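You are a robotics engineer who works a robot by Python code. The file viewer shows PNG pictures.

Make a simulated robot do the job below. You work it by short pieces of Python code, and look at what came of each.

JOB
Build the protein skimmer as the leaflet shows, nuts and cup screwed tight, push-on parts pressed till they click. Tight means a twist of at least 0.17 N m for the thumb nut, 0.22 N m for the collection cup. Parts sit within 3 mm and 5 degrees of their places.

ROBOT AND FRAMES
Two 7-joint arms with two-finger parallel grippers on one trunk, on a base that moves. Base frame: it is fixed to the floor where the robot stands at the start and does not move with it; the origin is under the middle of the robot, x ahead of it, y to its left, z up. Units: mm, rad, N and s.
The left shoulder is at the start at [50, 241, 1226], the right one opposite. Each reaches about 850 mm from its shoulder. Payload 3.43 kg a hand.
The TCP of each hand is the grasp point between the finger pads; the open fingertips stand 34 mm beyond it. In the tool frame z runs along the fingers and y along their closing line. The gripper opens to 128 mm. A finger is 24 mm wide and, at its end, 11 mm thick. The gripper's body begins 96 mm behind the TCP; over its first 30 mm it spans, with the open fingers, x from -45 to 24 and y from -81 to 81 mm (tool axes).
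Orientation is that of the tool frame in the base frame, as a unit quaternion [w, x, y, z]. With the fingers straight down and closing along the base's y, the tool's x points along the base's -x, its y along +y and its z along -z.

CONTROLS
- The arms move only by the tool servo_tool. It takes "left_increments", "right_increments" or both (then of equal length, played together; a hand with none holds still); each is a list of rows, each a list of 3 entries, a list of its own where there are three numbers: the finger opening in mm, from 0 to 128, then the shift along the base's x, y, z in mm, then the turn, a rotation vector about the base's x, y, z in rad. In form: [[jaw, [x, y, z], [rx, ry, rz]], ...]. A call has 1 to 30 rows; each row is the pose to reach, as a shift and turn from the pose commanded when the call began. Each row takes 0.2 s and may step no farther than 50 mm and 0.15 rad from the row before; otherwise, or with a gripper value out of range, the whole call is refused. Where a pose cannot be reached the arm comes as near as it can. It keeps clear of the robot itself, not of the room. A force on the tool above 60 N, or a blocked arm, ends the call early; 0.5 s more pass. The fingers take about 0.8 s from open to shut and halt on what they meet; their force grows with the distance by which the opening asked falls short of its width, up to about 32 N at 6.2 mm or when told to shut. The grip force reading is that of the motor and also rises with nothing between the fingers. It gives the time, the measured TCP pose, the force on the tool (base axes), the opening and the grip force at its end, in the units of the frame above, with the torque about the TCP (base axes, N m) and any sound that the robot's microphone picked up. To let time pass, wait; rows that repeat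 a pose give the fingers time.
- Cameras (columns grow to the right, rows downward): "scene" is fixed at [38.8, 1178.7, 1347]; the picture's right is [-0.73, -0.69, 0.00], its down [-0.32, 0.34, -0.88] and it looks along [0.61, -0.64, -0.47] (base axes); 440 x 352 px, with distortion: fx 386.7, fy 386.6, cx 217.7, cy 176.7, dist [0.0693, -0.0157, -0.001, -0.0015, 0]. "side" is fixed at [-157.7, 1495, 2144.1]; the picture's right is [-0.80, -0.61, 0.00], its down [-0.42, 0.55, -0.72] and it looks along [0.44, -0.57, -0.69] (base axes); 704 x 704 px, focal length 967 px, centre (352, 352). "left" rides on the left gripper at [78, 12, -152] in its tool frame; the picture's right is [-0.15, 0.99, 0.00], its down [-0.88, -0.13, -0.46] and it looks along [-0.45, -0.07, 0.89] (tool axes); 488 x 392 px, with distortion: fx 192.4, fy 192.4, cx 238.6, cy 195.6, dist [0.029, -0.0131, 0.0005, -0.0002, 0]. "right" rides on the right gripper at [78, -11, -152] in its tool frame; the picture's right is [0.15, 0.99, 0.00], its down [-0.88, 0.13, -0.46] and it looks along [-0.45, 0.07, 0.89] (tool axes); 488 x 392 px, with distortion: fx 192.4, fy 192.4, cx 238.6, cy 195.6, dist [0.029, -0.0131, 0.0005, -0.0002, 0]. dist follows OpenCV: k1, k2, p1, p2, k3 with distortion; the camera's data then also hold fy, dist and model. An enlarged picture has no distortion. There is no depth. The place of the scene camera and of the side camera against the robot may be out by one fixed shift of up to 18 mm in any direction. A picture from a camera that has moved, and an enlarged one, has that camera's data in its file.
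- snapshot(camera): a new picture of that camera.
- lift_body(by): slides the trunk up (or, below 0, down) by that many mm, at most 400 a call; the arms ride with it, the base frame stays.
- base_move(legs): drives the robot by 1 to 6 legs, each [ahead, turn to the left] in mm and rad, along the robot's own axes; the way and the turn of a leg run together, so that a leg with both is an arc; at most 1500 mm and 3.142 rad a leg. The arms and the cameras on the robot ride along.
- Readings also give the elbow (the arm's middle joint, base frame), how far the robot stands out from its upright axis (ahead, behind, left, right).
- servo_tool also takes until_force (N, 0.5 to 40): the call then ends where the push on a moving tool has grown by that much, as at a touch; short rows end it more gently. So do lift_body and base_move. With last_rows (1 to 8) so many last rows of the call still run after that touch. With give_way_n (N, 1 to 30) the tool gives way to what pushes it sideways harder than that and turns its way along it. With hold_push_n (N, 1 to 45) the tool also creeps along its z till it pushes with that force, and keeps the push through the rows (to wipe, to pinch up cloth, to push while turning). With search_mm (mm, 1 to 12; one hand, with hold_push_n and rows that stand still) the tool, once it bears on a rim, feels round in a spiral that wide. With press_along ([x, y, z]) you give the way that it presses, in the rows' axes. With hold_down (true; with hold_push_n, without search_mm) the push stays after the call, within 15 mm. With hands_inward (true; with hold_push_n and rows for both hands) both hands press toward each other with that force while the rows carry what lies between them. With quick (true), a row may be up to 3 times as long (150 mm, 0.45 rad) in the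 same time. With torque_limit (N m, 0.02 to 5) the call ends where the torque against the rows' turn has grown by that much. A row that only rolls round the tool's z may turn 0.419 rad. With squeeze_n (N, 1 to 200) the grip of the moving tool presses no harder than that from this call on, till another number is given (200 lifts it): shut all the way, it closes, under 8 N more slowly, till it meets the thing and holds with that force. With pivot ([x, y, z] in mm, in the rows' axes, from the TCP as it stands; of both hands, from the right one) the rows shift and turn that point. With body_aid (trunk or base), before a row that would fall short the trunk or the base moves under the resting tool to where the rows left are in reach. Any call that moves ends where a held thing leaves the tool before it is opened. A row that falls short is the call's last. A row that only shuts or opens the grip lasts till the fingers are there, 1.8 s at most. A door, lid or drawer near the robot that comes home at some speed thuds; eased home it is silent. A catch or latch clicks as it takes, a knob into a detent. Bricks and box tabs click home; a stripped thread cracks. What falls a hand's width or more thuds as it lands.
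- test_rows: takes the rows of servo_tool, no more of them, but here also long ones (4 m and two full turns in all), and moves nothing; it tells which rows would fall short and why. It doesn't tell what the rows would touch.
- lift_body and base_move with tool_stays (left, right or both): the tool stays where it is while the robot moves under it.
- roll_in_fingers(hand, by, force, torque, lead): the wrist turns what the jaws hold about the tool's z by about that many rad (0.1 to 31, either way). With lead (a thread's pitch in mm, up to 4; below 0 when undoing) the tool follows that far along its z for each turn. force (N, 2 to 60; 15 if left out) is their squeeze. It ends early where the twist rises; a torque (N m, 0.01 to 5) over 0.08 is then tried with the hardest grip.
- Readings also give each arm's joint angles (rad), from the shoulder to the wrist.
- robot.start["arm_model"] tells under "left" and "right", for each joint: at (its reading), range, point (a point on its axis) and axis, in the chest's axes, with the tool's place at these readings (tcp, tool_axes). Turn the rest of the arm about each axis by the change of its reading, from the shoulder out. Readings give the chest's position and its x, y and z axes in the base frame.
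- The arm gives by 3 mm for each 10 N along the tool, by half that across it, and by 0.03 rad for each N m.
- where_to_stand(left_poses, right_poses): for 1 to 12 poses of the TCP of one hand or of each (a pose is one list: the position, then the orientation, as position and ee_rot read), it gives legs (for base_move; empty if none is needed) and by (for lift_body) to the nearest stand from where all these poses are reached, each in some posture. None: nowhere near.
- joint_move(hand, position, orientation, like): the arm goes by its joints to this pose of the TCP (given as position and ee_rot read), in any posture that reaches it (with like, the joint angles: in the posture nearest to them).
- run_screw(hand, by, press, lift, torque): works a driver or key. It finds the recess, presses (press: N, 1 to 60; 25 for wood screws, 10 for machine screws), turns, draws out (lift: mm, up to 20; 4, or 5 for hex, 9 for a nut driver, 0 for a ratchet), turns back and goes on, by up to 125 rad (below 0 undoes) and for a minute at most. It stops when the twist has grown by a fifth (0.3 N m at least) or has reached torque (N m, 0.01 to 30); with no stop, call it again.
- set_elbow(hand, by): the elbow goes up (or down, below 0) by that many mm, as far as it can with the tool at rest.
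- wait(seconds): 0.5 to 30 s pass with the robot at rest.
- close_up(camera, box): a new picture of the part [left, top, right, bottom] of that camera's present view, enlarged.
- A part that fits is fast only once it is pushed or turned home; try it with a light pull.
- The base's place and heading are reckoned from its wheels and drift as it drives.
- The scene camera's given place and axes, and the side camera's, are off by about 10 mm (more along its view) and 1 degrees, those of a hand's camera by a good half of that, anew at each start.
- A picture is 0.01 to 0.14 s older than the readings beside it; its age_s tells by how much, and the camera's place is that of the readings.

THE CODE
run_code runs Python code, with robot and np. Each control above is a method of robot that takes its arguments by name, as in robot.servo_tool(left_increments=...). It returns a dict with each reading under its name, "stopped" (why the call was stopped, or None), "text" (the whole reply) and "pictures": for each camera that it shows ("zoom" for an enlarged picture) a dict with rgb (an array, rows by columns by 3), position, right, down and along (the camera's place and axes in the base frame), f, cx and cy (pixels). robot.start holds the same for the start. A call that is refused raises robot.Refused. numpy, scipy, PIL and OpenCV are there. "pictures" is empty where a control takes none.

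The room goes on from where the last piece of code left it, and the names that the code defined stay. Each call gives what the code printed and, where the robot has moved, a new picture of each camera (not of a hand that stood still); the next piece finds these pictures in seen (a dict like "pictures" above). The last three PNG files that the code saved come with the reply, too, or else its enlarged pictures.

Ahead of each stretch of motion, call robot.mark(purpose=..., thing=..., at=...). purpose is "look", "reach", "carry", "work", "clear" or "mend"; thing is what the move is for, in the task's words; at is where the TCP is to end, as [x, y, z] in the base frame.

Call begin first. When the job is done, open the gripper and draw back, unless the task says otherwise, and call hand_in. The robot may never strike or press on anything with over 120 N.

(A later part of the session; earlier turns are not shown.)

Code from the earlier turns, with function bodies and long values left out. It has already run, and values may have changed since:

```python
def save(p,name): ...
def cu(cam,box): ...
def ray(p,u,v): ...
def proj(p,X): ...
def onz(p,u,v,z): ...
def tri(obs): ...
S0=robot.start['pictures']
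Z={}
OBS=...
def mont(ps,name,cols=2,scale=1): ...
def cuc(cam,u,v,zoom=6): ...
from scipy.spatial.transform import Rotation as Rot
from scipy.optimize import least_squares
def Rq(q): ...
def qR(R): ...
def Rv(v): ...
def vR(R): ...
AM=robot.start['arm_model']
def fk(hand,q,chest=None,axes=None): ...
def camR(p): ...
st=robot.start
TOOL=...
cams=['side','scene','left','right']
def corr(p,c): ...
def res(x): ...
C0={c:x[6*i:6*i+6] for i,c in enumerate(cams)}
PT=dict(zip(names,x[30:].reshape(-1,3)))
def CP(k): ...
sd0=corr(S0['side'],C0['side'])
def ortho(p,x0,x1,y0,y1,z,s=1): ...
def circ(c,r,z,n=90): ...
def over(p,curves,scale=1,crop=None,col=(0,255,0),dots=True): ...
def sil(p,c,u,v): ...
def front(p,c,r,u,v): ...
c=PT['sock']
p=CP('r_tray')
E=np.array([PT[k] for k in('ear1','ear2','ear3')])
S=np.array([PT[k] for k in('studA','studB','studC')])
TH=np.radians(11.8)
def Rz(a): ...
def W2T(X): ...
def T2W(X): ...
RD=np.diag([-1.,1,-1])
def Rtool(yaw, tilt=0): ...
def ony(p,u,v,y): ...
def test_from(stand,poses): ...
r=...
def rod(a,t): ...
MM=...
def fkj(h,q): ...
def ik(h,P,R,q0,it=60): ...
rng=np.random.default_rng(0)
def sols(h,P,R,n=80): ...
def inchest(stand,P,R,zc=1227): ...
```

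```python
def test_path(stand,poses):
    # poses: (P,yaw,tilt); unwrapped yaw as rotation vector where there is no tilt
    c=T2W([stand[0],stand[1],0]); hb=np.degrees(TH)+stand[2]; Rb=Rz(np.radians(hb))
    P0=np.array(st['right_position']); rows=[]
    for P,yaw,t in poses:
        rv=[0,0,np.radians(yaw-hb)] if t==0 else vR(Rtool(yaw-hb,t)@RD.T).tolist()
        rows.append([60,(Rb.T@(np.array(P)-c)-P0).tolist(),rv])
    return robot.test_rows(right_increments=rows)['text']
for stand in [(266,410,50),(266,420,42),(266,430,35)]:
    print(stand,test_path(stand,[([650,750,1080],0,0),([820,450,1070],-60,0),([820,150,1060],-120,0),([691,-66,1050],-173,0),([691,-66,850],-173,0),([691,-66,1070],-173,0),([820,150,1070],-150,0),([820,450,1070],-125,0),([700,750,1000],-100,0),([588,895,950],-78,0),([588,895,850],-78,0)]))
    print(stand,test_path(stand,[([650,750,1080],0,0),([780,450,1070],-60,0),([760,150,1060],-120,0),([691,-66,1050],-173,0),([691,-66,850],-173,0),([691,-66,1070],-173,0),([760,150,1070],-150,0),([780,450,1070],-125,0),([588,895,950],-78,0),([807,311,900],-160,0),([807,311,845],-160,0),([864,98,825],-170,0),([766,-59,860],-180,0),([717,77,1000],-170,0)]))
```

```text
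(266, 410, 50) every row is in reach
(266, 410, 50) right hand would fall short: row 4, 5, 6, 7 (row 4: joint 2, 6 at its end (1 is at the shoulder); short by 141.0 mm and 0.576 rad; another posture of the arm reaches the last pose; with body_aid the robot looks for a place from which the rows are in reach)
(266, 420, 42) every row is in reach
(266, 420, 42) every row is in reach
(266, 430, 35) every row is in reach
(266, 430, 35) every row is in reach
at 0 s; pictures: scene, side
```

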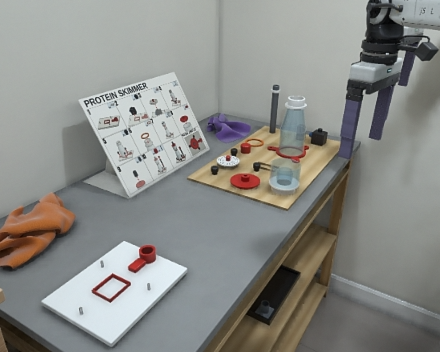

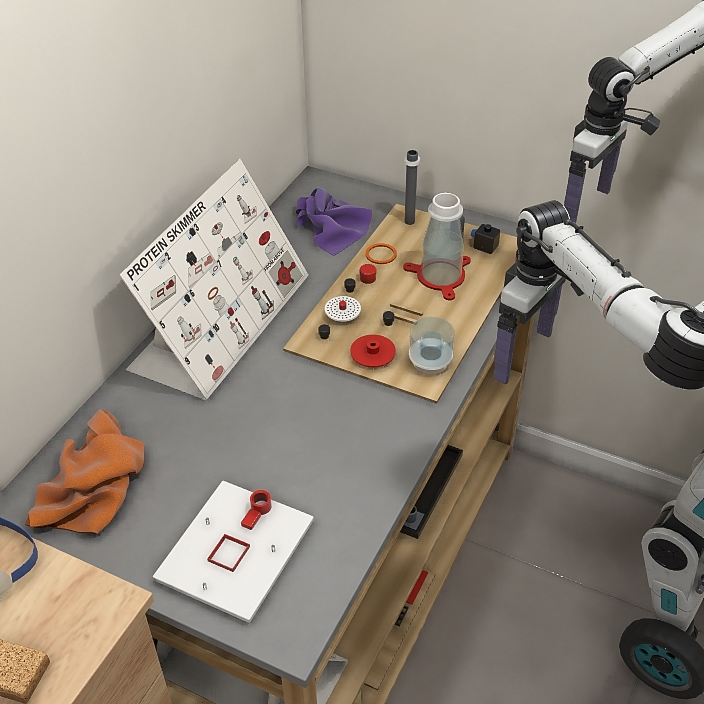

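```python
def drive_end(p,legs):
    x,y,h=p
    for s,t in legs:
        c=s*np.sinc(t/2/np.pi); x+=c*np.cos(h+t/2); y+=c*np.sin(h+t/2); h+=t
    return np.array([x,y,h])
goal=np.r_[T2W([264,422,0])[:2],TH+np.radians(42)]
f=lambda a: [[175*a[0],a[0]],[a[1],goal[2]-a[0]]]
s=least_squares(lambda a:(drive_end([0,0,0],f(a))-goal)[:2],[2,200]); legs=[[float(a),float(b)] for a,b in f(s.x)]; print(legs)
robot.mark(purpose='reach',thing='pump',at=[691,-66,850])
r=robot.base_move(legs=legs); print(r['text']); LAST=r
```

```text
[[358.1561847158168, 2.0466067698046673], [223.82197445517514, -1.107619632231718]]
t: 8.4
left_position: [45.0, 990.1, 1062.0]
left_ee_rot: [-0.001, -0.452, 0.892, 0.001]
left_ft_force: [-0.6, -0.1, -0.6]
left_wrist_torque: [0.01, 0.0, -0.01]
left_finger_gap: 127.9
left_finger_force: 0.1
left_joint angles: [0.068, 1.803, 0.035, 2.066, 1.824, -1.552, 0.489]
left_elbow: [-219.2, 844.5, 1299.8]
right_position: [429.3, 834.1, 1087.8]
right_ee_rot: [0.001, -0.451, 0.892, 0.0]
right_ft_force: [0.2, 0.1, 0.4]
right_wrist_torque: [-0.01, 0.0, -0.04]
right_finger_gap: 128.0
right_finger_force: 0.1
right_joint angles: [2.304, -0.005, -2.204, 1.478, -0.702, 1.182, -2.091]
right_elbow: [533.7, 567.6, 1424.6]
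trunk travel left (down, up): [-397.0, 4.0]
robot x, y, heading: [179.0, 465.4, 0.936]
stands out: [487.0, 280.0, 611.0, 302.0]
chest position: [181.5, 468.7, 1226.6]
chest axes: [[0.592, 0.8059, 0.0001], [-0.8059, 0.592, 0.0], [-0.0001, 0.0, 1.0]]
cut short: leg 1
at 8 s; pictures: scene, right, left, side
```

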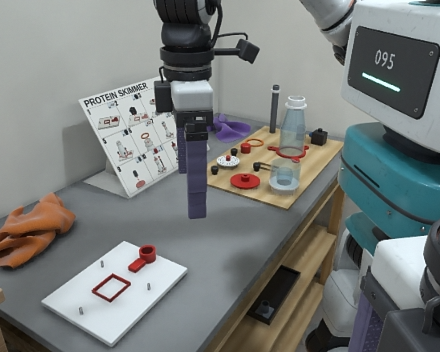

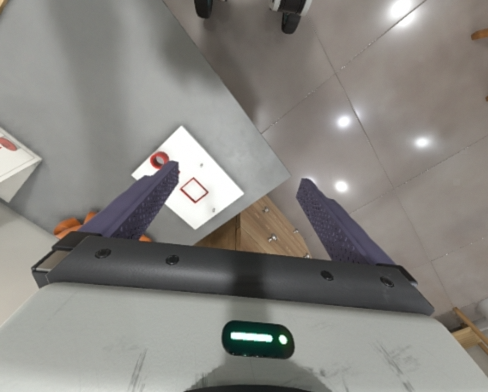

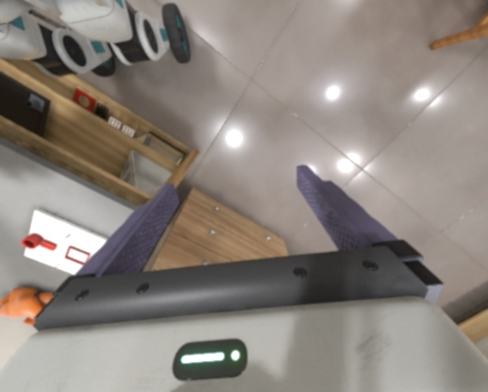

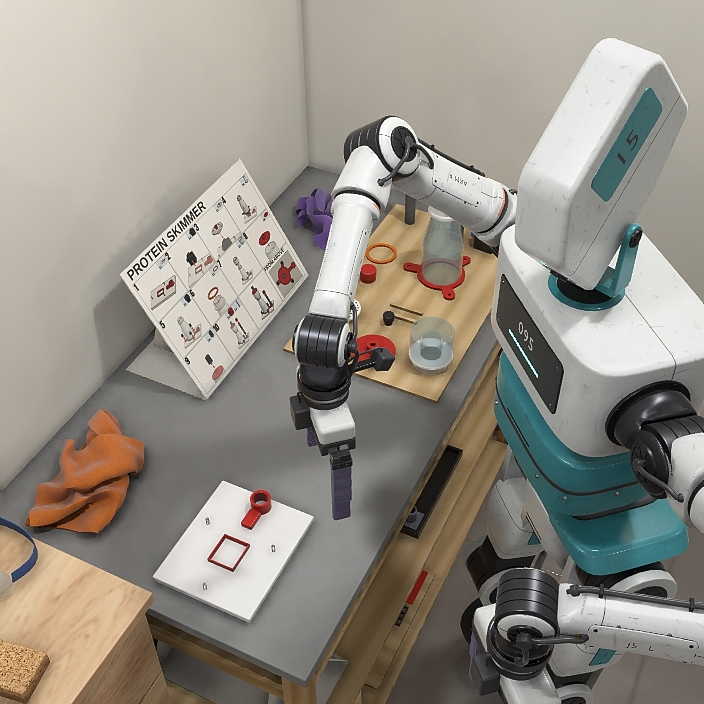

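```python
def info(r,pics,h='right'):
    R=Rq(r[h+'_ee_rot']); P=np.array(r[h+'_position'])
    Pf,Rf=fk(h,r[h+'_joint angles'],r['chest position'],r['chest axes'])
    print(h,'read',P,'fk',Pf,'dR',vR(Rf@R.T)*1000,'mount',R.T@(pics[h]['position']-P),vR(R.T@camR(pics[h])).round(4).tolist())
info(st,S0); info(LAST,seen); info(st,S0,'left'); info(LAST,seen,'left'); print(seen['side']['position'],seen['scene']['position'])
Z['r_1base']=cuc('right',190,183,5); Z['r_1baseb']=cuc('right',190,178,3.4)
Z['side_1f']=cuc('side',335,470); Z['scene_1f']=cuc('scene',192,190,5); Z['scene_1g']=cuc('scene',200,100,2.5)
Z['l_1base']=cuc('left',60,240,5)
mont([Z['r_1base'],Z['r_1baseb'],Z['scene_1f'],Z['l_1base']],'a.png',2,2)
mont([Z['side_1f']],'b.png',1); mont([Z['scene_1g']],'c.png',1,2)
print(Z['r_1base']['position'],seen['right']['position'],LAST['pictures'].keys())
```

```text
right read [ 440.2   16.1 1087.9] fk [ 440.93   15.67 1089.87] dR [-2.43  0.09 -0.74] mount [  78.1    -9.89 -154.62] [-0.3875, -0.3394, 1.394]
right read [ 429.3  834.1 1087.8] fk [ 429.45  833.35 1089.93] dR [0.2  0.98 1.26] mount [  78.25  -11.88 -153.63] [-0.3876, -0.3352, 1.3959]
left read [ 339.6  419.  1063.3] fk [ 339.79  419.21 1063.89] dR [-0.57 -2.56  1.32] mount [  78.     10.8  -150.54] [-0.3511, -0.406, 1.6808]
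left read [  45.   990.1 1062. ] fk [  44.62  989.81 1063.09] dR [-1.1  -2.28 -0.62] mount [  78.23   12.21 -151.9 ] [-0.3481, -0.4083, 1.6813]
[-157.7 1495.  2144.1] [  38.7 1178.8 1347. ]
[ 392.2  763.9 1241.3] [ 392.2  763.9 1241.3] dict_keys([])
at 8 s; pictures: a.png, b.png, c.png
```

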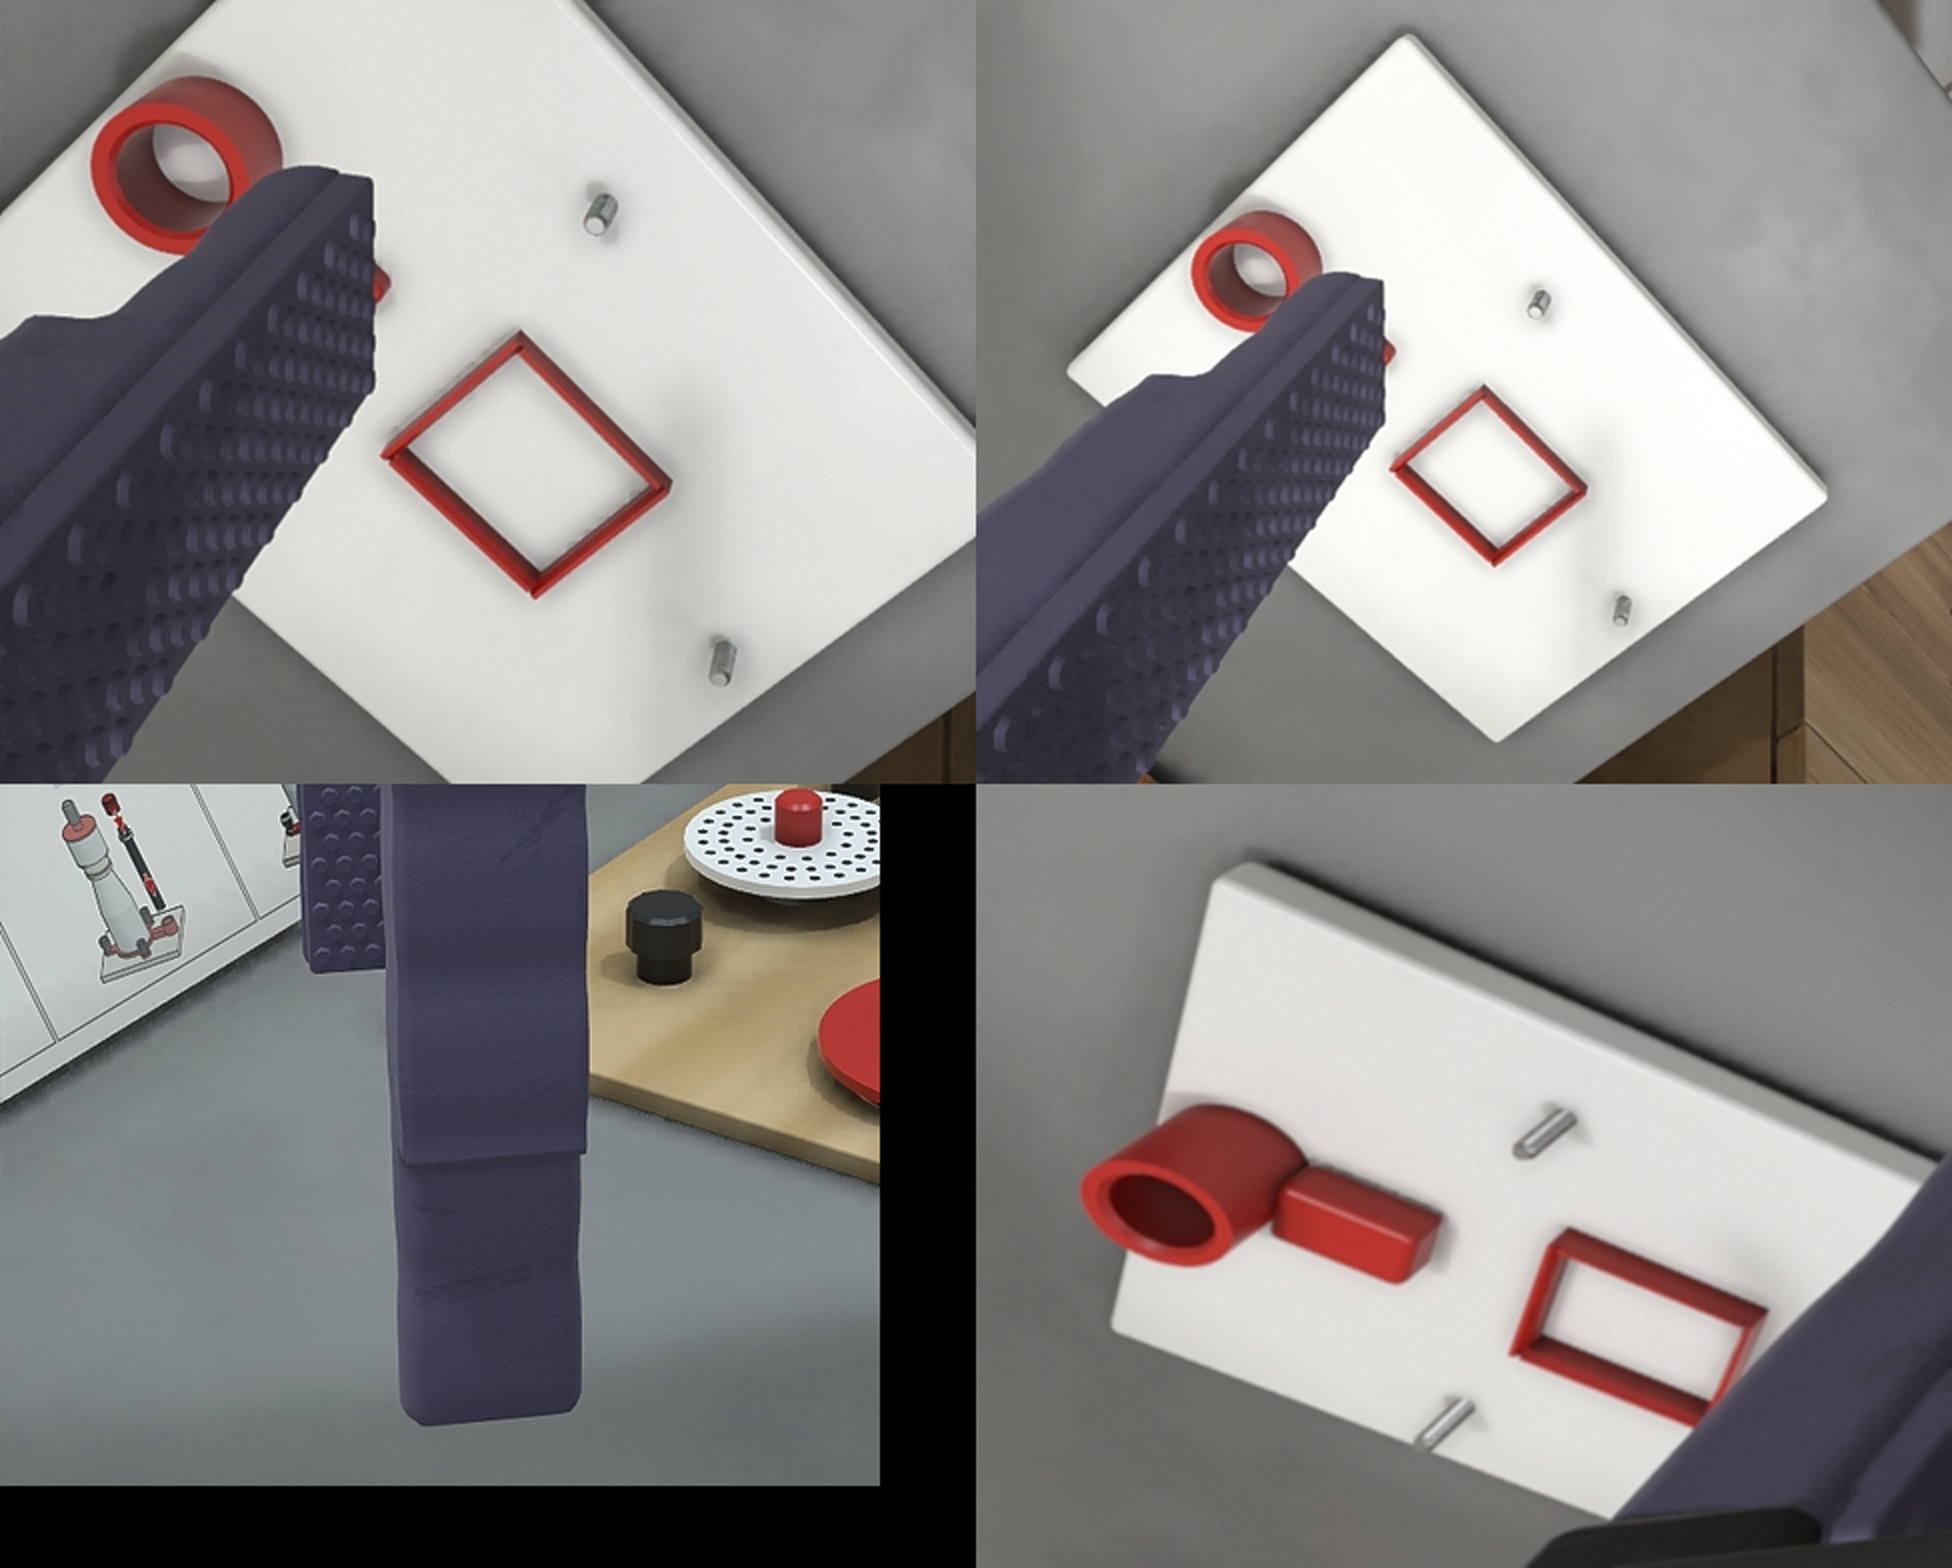

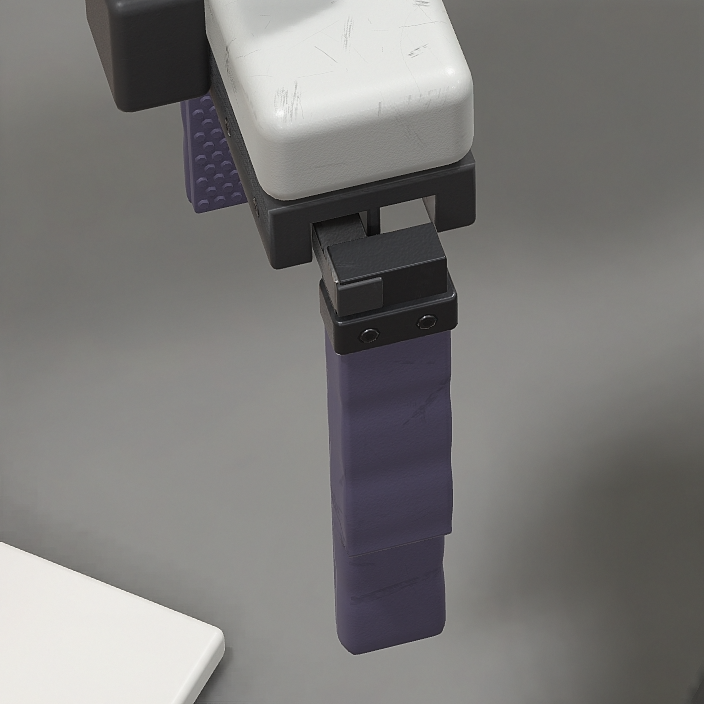

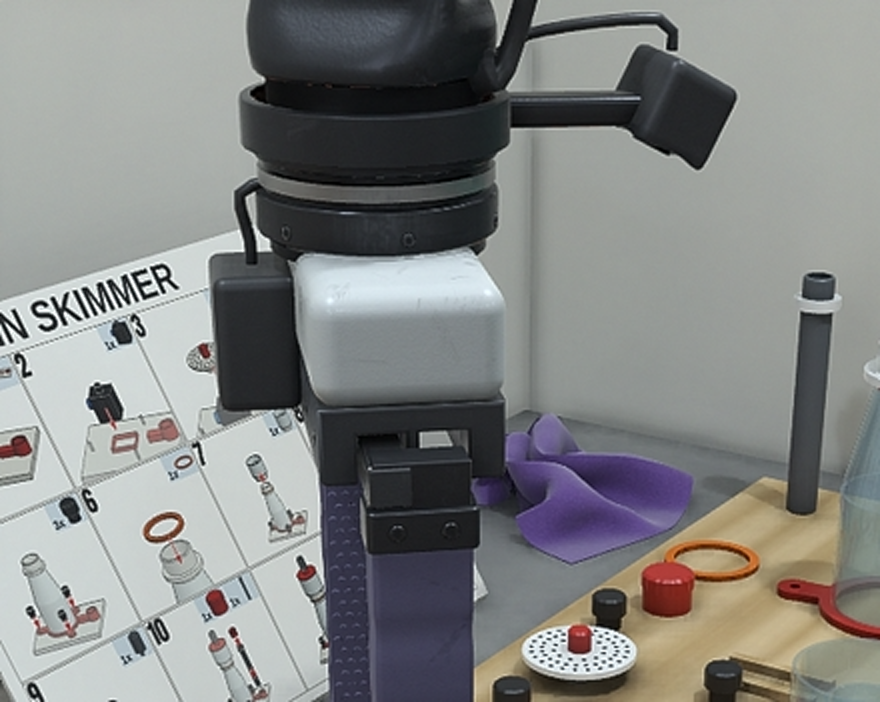

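```python
MNT={'right':(np.array([78,-11,-152.]),Rv([-0.3875,-0.3373,1.395])),'left':(np.array([78,12,-152.]),Rv([-0.3496,-0.4071,1.681]))}
def meanR(Rs): return Rot.from_matrix(np.array(Rs)).mean().as_matrix()
def toolpose(r,pic,h='right'):
    Ps=[np.array(r[h+'_position'])]; Rs=[Rq(r[h+'_ee_rot'])]
    Pf,Rf=fk(h,r[h+'_joint angles'],r['chest position'],r['chest axes']); Ps.append(Pf); Rs.append(Rf)
    if pic is not None:
        Rs.append(camR(pic)@MNT[h][1].T); R=meanR(Rs); Ps.append(pic['position']-R@MNT[h][0])
    return np.mean(Ps,0),meanR(Rs)
STATE={}
def addstate(n,r,pic,stand,h='right'):
    P,R=toolpose(r,pic,h); STATE[n]=dict(P=P,R=R,stand=stand,h=h,gap=r[h+'_finger_gap'])
addstate('r0',st,S0['right'],0); addstate('l0',st,S0['left'],0,'left'); addstate('r1',LAST,seen['right'],1); addstate('l1',LAST,seen['left'],1,'left')
for k,p in Z.items():
    if p['cam'] in('left','right'): p['state']=k[0]+('1' if k[2]=='1' else '0')
def h2(U,V,ox=0,oy=0,s=2): return ((U-ox+.5)/s-.5,(V-oy+.5)/s-.5)
OBS['studA']+=[('r_1base',*h2(720,676))]
OBS['studC']+=[('r_1base',*h2(595,225)),('l_1base',*h2(1523,1151,976,784))]
OBS['studB']+=[('l_1base',*h2(1424,1442,976,784))]
OBS['sock']+=[('r_1base',*h2(173,177)),('l_1base',*h2(1156,1211,976,784))]
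OBS['plFR']+=[('r_1baseb',*h2(1406,36,976)),('l_1base',*h2(1214,877,976,784))]
OBS['plFL']+=[('r_1baseb',*h2(1828,498,976))]
OBS['plBL']+=[('r_1baseb',*h2(1497,744,976))]
OBS['plBR']+=[('r_1baseb',*h2(1064,372,976)),('l_1base',*h2(1110,1331,976,784))]
TOBS=[]  # (picture,state,kind,sx,sy,u,v)
for h,t,o in TOOL:
    for a,u,v in o: TOBS.append((a,h[0]+'0','tip',np.sign(t[0]),np.sign(t[1]),u,v))
TOBS+=[('side_rf','r0','scr',-1,1,218,331),('side_rf','r0','scr',1,1,257,344),('side_lf','l0','scr',-1,1,211,301),('side_lf','l0','scr',1,1,254,323),
('scene_0lgrip','l0','scr',-1,1,*h2(203,1168,0,704,1.6)),('scene_0lgrip','l0','scr',1,1,*h2(239,1175,0,704,1.6)),
('side_1f','r1','scr',-1,1,369.5,335),('side_1f','r1','scr',1,1,427.5,323),('scene_1g','r1','scr',-1,1,*h2(398,532)),('scene_1g','r1','scr',1,1,*h2(451,530))]
PLANES=[['studA','studB','studC'],['ear1','ear2','ear3'],['nut1','nut2','nut3'],['trayFL','trayBL','trayBR'],['plFL','plFR','plBL','plBR']]
V={('cam',c):np.zeros(6) for c in cams}; V[('cam','side')]=C0['side'].copy(); V[('cam','scene')]=C0['scene'].copy()
V[('tool','tip')]=np.array([12,0,34.]); V[('tool','scr')]=np.array([6,17,-77.])
for k in PT: V[('pt',k)]=PT[k].copy()
def O2W(P,R,stand,V_=None):
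    V_=V_ or V
    if stand==0: return P,R
    s=V_[('stand',stand)]; Rs=Rz(s[2]); c=np.array([180,465,0.])
    return Rs@(P-c)+c+[s[0],s[1],0],Rs@R
def W2O(P,R,stand):
    s=V[('stand',stand)]; Rs=Rz(s[2]); c=np.array([180,465,0.])
    return Rs.T@(np.array(P,float)-c-[s[0],s[1],0])+c,Rs.T@R
def TW(n,V_=None):
    V_=V_ or V; s=STATE[n]; d=V_.get(('st',n),np.zeros(6))
    return O2W(s['P']+d[:3],Rv(d[3:])@s['R'],s['stand'],V_)
def CP(k,V_=None):
    V_=V_ or V; p=Z[k] if isinstance(k,str) else k; c=V_[('cam',p['cam'])]
    if p['cam'] in('side','scene'):
        q=dict(p); q.update({a:S0[p['cam']][a] for a in('position','right','down','along')}); return corr(q,c)
    P,R=TW(p['state'],V_); m,Rm=MNT[p['cam']]; q=dict(p); q['position']=P+R@(m+c[:3]); q['right'],q['down'],q['along']=(R@Rv(c[3:])@Rm).T; return q
def toolpt(n,kind,sx,sy,V_=None):
    V_=V_ or V; t=V_[('tool',kind)]; P,R=TW(n,V_); return P+R@[sx*t[0],sy*(STATE[n]['gap']/2+t[1]),t[2]]
def deps_state(n): return [('st',n)]+([('stand',STATE[n]['stand'])] if STATE[n]['stand'] else [])
def deps_pic(a): return [('cam',Z[a]['cam'])]+(deps_state(Z[a]['state']) if Z[a]['cam'] in('left','right') else [])
EXTRA=[]
def BA(verbose=True,iters=6):
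    for n,s in STATE.items():
        V.setdefault(('st',n),np.zeros(6))
        if s['stand']: V.setdefault(('stand',s['stand']),V.get(('stand',s['stand']-1),np.zeros(3)).copy())
    F=[]
    for k,o in OBS.items():
        if ('pt',k) not in V: V[('pt',k)]=tri([(CP(a),u,v) for a,u,v in o])[0]
        for a,u,v in o: F.append(((k,a),[('pt',k)]+deps_pic(a),lambda W,k=k,a=a,u=u,v=v:(proj(CP(a,W),W[('pt',k)])-[u,v])/(2.0 if k[:2] in('pl','tr') else 1.0),1))
    for a,n,kind,sx,sy,u,v in TOBS:
        F.append(((kind,a),list(set([('tool',kind)]+deps_pic(a)+deps_state(n))),lambda W,a=a,n=n,kind=kind,sx=sx,sy=sy,u=u,v=v:(proj(CP(a,W),toolpt(n,kind,sx,sy,W))-[u,v])/1.5,1))
    for key in V:
        if key[0]=='cam': sg=np.r_[[15]*3,[.017]*3] if key[1] in('side','scene') else np.r_[[4]*3,[.008]*3]; mu=0
        elif key[0]=='st': sg=np.r_[[.5]*3,[.0012]*3]; mu=0
        elif key[0]=='stand': sg=np.array([30,30,.05]); mu=0
        elif key==('tool','tip'): sg=np.array([.5,.5,.5]); mu=np.array([12,0,34])
        else: continue
        F.append((key,[key],lambda W,key=key,sg=sg,mu=mu:(W[key]-mu)/sg,0))
    for g in PLANES: F.append((g[0],[('pt',k) for k in g],lambda W,g=g:(lambda z:(z-z.mean())/0.2)(np.array([W[('pt',k)][2] for k in g])),0))
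    F+=EXTRA
    idx={};n=0
    for key in V: idx[key]=n; n+=len(V[key])
    for it in range(iters):
        Hs=np.zeros((n,n)); g=np.zeros(n); cost=0; bad=[]
        for nm,ds,fn,rob in F:
            r0=fn(V); J=[];ii=[]
            for key in ds:
                for j in range(len(V[key])):
                    V[key][j]+=1e-5; J.append((fn(V)-r0)/1e-5); V[key][j]-=1e-5; ii.append(idx[key]+j)
            J=np.array(J).T; e=np.linalg.norm(r0); w=min(1,2/max(e,1e-9)) if rob and it>1 else 1
            Hs[np.ix_(ii,ii)]+=w*J.T@J; g[ii]+=w*J.T@r0; cost+=e*e
            if e>(2.2 if rob else 3.5): bad.append((nm,r0.round(1).tolist()))
        d=-np.linalg.solve(Hs+1e-6*np.eye(n),g)
        for key in V: V[key]+=d[idx[key]:idx[key]+len(V[key])]
    sd=np.sqrt(np.diag(np.linalg.inv(Hs+1e-6*np.eye(n))))
    global SD; SD={key:sd[idx[key]:idx[key]+len(V[key])] for key in V}
    for k in OBS: PT[k]=V[('pt',k)].copy()
    print('cost',round(cost,1),'bad',bad)
    if verbose:
        for key in V:
            if verbose is True or key[0] in verbose or key[1] in verbose:
                sc=np.r_[1,1,1,1e3,1e3,1e3] if len(V[key])==6 else (np.r_[1,1,1e3] if key[0]=='stand' else 1)
                print(key,V[key]*sc,'+-',SD[key]*sc)
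BA()
```

```text
cost 46.2 bad []
('cam', 'side') [12.21  0.54  6.27  6.08 -4.79  8.14] +- [3.09 2.92 5.1  1.72 1.89 1.36]
('cam', 'scene') [ -0.35   2.07   5.21 -13.05   2.15   0.98] +- [1.99 2.58 2.14 1.33 2.03 1.53]
('cam', 'left') [ 3.43  3.72 -0.72 -0.39  0.27  0.1 ] +- [0.58 0.39 1.09 1.47 2.32 1.39]
('cam', 'right') [ 0.73 -2.37 -3.99 -6.34 -4.33  5.82] +- [0.61 0.77 1.1  3.05 2.44 2.1 ]
('tool', 'tip') [11.63  0.56 34.09] +- [0.1  0.32 0.49]
('tool', 'scr') [  6.48  19.3  -89.51] +- [0.15 0.84 0.96]
('pt', 'studA') [572.64 969.77 809.5 ] +- [1.61 2.14 1.56]
('pt', 'studB') [658.36 874.47 809.44] +- [1.77 1.88 1.57]
('pt', 'studC') [533.55 848.16 809.47] +- [1.41 1.71 1.54]
('pt', 'sock') [609.51 792.51 819.24] +- [1.54 1.64 1.58]
('pt', 'pumptop') [692.2  -67.15 848.7 ] +- [1.51 1.49 1.61]
('pt', 'ear1') [788.1   99.47 795.53] +- [1.78 1.43 1.59]
('pt', 'ear2') [702.28   4.66 795.51] +- [1.5  1.34 1.59]
('pt', 'ear3') [663.2  126.48 795.53] +- [1.36 1.14 1.57]
('pt', 'nut1') [797.5  386.19 813.25] +- [1.86 1.37 1.58]
('pt', 'nut2') [846.24 238.16 813.24] +- [1.96 1.45 1.58]
('pt', 'nut3') [717.18 273.54 813.25] +- [1.51 1.21 1.56]
('pt', 'diff') [808.23 311.59 823.6 ] +- [2.14 1.89 2.09]
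('pt', 'cap') [838.71 183.68 816.55] +- [2.25 2.13 2.21]
('pt', 'ring') [865.97  97.87 793.99] +- [2.4  2.39 2.39]
('pt', 'lid') [687.72 366.68 816.12] +- [1.75 1.76 1.96]
('pt', 'cup') [583.67 314.14 870.05] +- [1.33 1.63 1.66]
('pt', 'trayFL') [512.08 396.33 788.4 ] +- [1.42 1.29 1.95]
('pt', 'trayBL') [841.48 464.92 788.4 ] +- [2.97 2.54 1.97]
('pt', 'trayBR') [954.33 -83.98 788.4 ] +- [3.4  3.73 1.97]
('pt', 'plFL') [479.53 967.62 793.37] +- [1.52 2.15 1.67]
('pt', 'plFR') [525.01 752.6  793.39] +- [1.44 1.58 1.66]
('pt', 'plBL') [ 658.49 1006.24  793.4 ] +- [2.02 2.39 1.67]
('pt', 'plBR') [704.13 790.48 793.42] +- [2.02 1.86 1.68]
('pt', 'pipetop') [887.57 -43.77 975.73] +- [3.36 4.3  3.04]
('pt', 'bodytop') [718.02  75.74 986.34] +- [2.53 3.6  2.64]
('st', 'r0') [ 0.08 -0.   -0.    0.01 -0.76 -0.19] +- [0.45 0.48 0.47 1.09 1.1  1.1 ]
('st', 'l0') [-0.09  0.   -0.06  0.43  0.4   0.05] +- [0.45 0.48 0.42 1.02 1.11 1.06]
('st', 'r1') [-0.18 -0.03 -0.14 -0.68  0.76 -0.06] +- [0.49 0.47 0.45 1.13 1.1  1.17]
('stand', 1) [-2.76 -5.16  8.74] +- [1.73 1.7  3.07]
('st', 'l1') [ 0.17  0.03  0.19 -0.13 -0.75  0.28] +- [0.49 0.47 0.49 1.16 1.09 1.08]
at 8 s; pictures: none, as the robot has not moved
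```

```python
from scipy.interpolate import PchipInterpolator
STAND=1; GAP=128.
CMD=[STATE['r1']['P'].copy(),STATE['r1']['R'].copy()]
def cmdW(): return O2W(CMD[0],CMD[1],STAND)
def nowW(r=None): return O2W(*toolpose(r or LAST,None),STAND)
def yawtilt(R):
    y=R[:,1]; yaw=np.degrees(np.arctan2(y[1],y[0]))-90; M=Rz(-np.radians(yaw))@R
    return round((yaw+180)%360-180,2),round(np.degrees(np.arctan2(M[0,2],-M[2,2])),2),round(np.degrees(np.arcsin(y[2])),2)
KNOWN=('t:','left_','right_','trunk','robot x','stands','chest')
def rep(r):
    P,R=nowW(r)
    print('t',r['t'],'P',P,'ypr',np.array(yawtilt(R)),'dcmd',P-cmdW()[0],'F',r['right_ft_force'],'T',r['right_wrist_torque'],'gap',r['right_finger_gap'],r['right_finger_force'],'q',np.array(r['right_joint angles']),'chz',r['chest position'][2],'|',r['stopped'],[l for l in r['text'].split('\n') if not l.startswith(KNOWN)])
def rows_of(poses):
    rows=[]
    for g,P,R in poses:
        Po,Ro=W2O(P,R,STAND); rv=vR(Ro@CMD[1].T)
        if rows:
            pv=np.array(rows[-1][2]); n=np.linalg.norm(rv)
            if n>1e-6:
                alt=rv*(1-2*np.pi/n)
                if np.linalg.norm(alt-pv)<np.linalg.norm(rv-pv): rv=alt
        rows.append([float(g),(Po-CMD[0]).tolist(),rv.tolist()])
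    return rows
def resync(r=None):
    P,R=toolpose(r or LAST,None); CMD[0]=P; CMD[1]=R
def run(poses,quiet=False,**kw):
    global LAST,GAP
    for i in range(0,len(poses),30):
        ch=poses[i:i+30]; r=robot.servo_tool(right_increments=rows_of(ch),**kw); LAST=r; GAP=ch[-1][0]
        CMD[0],CMD[1]=W2O(ch[-1][1],ch[-1][2],STAND)
        if not quiet: rep(r)
        if r['stopped'] or 'hold_push_n' in kw or 'give_way_n' in kw:
            P,R=toolpose(r,None); CMD[0]=P
            if np.linalg.norm(vR(R@CMD[1].T))>0.012: CMD[1]=R
            if r['stopped']: break
    return r
YAW=yawtilt(cmdW()[1])[0]
def plan(wps,v=42,w=0.14,ramp=2.5,start=None):
    # wps: (P,yaw,tilt,gap); smooth path from the commanded pose
    if start is None:
        P0,R0=cmdW(); y,t,_=yawtilt(R0); y+=360*round((YAW-y)/360); E=vR(R0@Rtool(y,t).T); g0=GAP
    else: P0,y,t,g0=start; E=np.zeros(3)
    A=np.array([[*P0,y,t,g0]]+[[*P,yy,tt,g] for P,yy,tt,g in wps],float)
    def cost(D): return np.maximum(np.maximum(np.linalg.norm(D[:,:3],axis=1)/v,np.radians(np.hypot(D[:,3],D[:,4]))/w),1e-6)
    s=np.r_[0,np.cumsum(cost(np.diff(A,axis=0))**0.8)]; f=PchipInterpolator(s,A); ss=np.linspace(0,s[-1],600); B=f(ss)
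    L=np.r_[0,np.cumsum(cost(np.diff(B,axis=0)))]; n=1
    while True:
        k=np.arange(n); sp=np.minimum(1,np.minimum(k+1,n-k)/ramp)
        if sp.sum()>=L[-1]: break
        n+=1
    Q=f(np.interp(np.cumsum(sp)/sp.sum()*L[-1],L,ss))
    return [(float(np.clip(q[5],0,128)),q[:3],Rv(E*(1-(i+1)/n))@Rtool(q[3],q[4])) for i,q in enumerate(Q)]
def test(poses):
    k=int(np.ceil(len(poses)/29)); ps=poses[::-1][::k][::-1]
    return robot.test_rows(right_increments=rows_of(ps))['text']
def go(wps,v=42,w=0.14,check=True,**kw):
    global YAW
    ps=plan(wps,v,w)
    if check:
        t=test(ps)
        if 'every row' not in t: raise RuntimeError(t)
    r=run(ps,**kw); YAW=wps[-1][1]
    if r['stopped'] and 'until_force' not in kw: raise RuntimeError('stopped '+str(r['stopped']))
    return r
NS=[1]
def newstate():
    NS[0]+=1; n='r%d'%NS[0]; r=robot.snapshot(camera='right'); pic=r['pictures']['right']
    addstate(n,r if 'right_position' in r else LAST,pic,STAND); pic['cam']='right'; pic['state']=n; Z[n]=pic; return n
def look(cam,X,name=None,zoom=6):
    n='r%d'%NS[0]
    p0=CP(n) if cam=='right' else CP(dict(S0[cam],cam=cam))
    u,v=proj(p0,X); p=cuc(cam,u,v,zoom); p['state']=n; k=f'{cam}_{NS[0]}{name or ""}'; Z[k]=p; return k
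print(test(plan([([640,740,1080],0,0,110),([790,300,1060],-100,0,90),([692,-67,1050],-173,0,75),([692,-67,840],-173,0,75)])))
go([([640,740,1080],0,0,128),([780,290,1060],-100,0,128)])
n=newstate(); print(n)
```

```text
every row is in reach
t 13.3 P [ 780.92  288.45 1059.3 ] ypr [-99.99  -0.29   0.02] dcmd [ 0.92 -1.55 -0.7 ] F [0.3, -0.4, -1.1] T [0.01, -0.02, -0.02] gap 128.0 0.0 q [ 1.88  2.04 -1.51  1.89 -1.6   1.92 -0.61] chz 1227.0 | None ["right joints allow a turn about the tool's z of: [3.491, -2.269]"]
r2
at 13 s; pictures: scene, right, side
```

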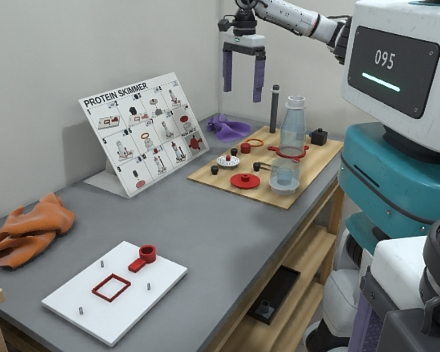

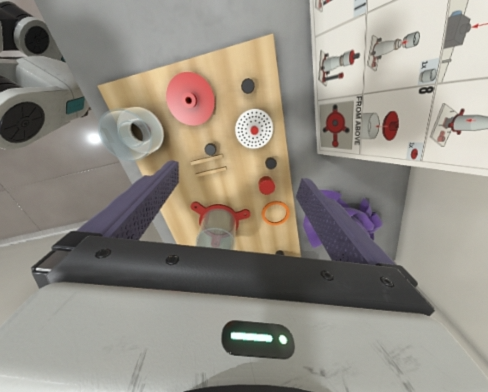

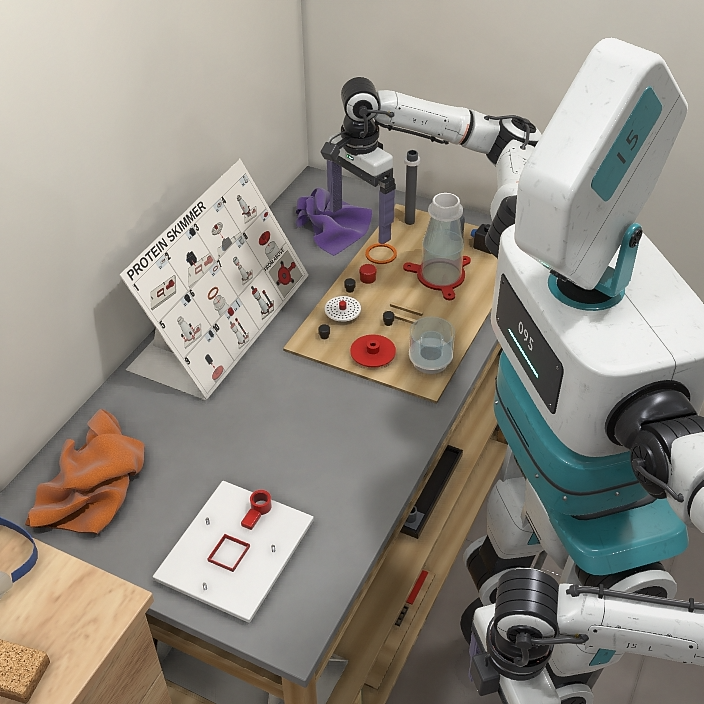

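```python
print(LAST['right_elbow'])
ks=[look('right',[800,345,815],'a',5),look('right',[845,165,810],'b',4.5),look('right',[700,325,815],'c',4.5),look('right',[717,77,795],'d',5),look('right',[583,314,850],'e',5),look('right',[717,77,986],'f',5)]
ims=[over(CP(k),[np.array(list(PT.values()))],2) for k in ks]
mont(ims[:4],'a.png'); mont(ims[4:],'b.png')
k1=look('side',[780,290,1075],'f',6); k2=look('scene',[780,290,1085],'f',5)
tp=np.array([toolpt('r2',k,a,b) for k in('tip','scr') for a in(-1,1) for b in(-1,1)])
mont([over(CP(k1),[tp],1),over(CP(k2),[tp],2)],'c.png')
```

```text
[566.0, 106.1, 1189.3]
at 13 s; pictures: a.png, b.png, c.png
```

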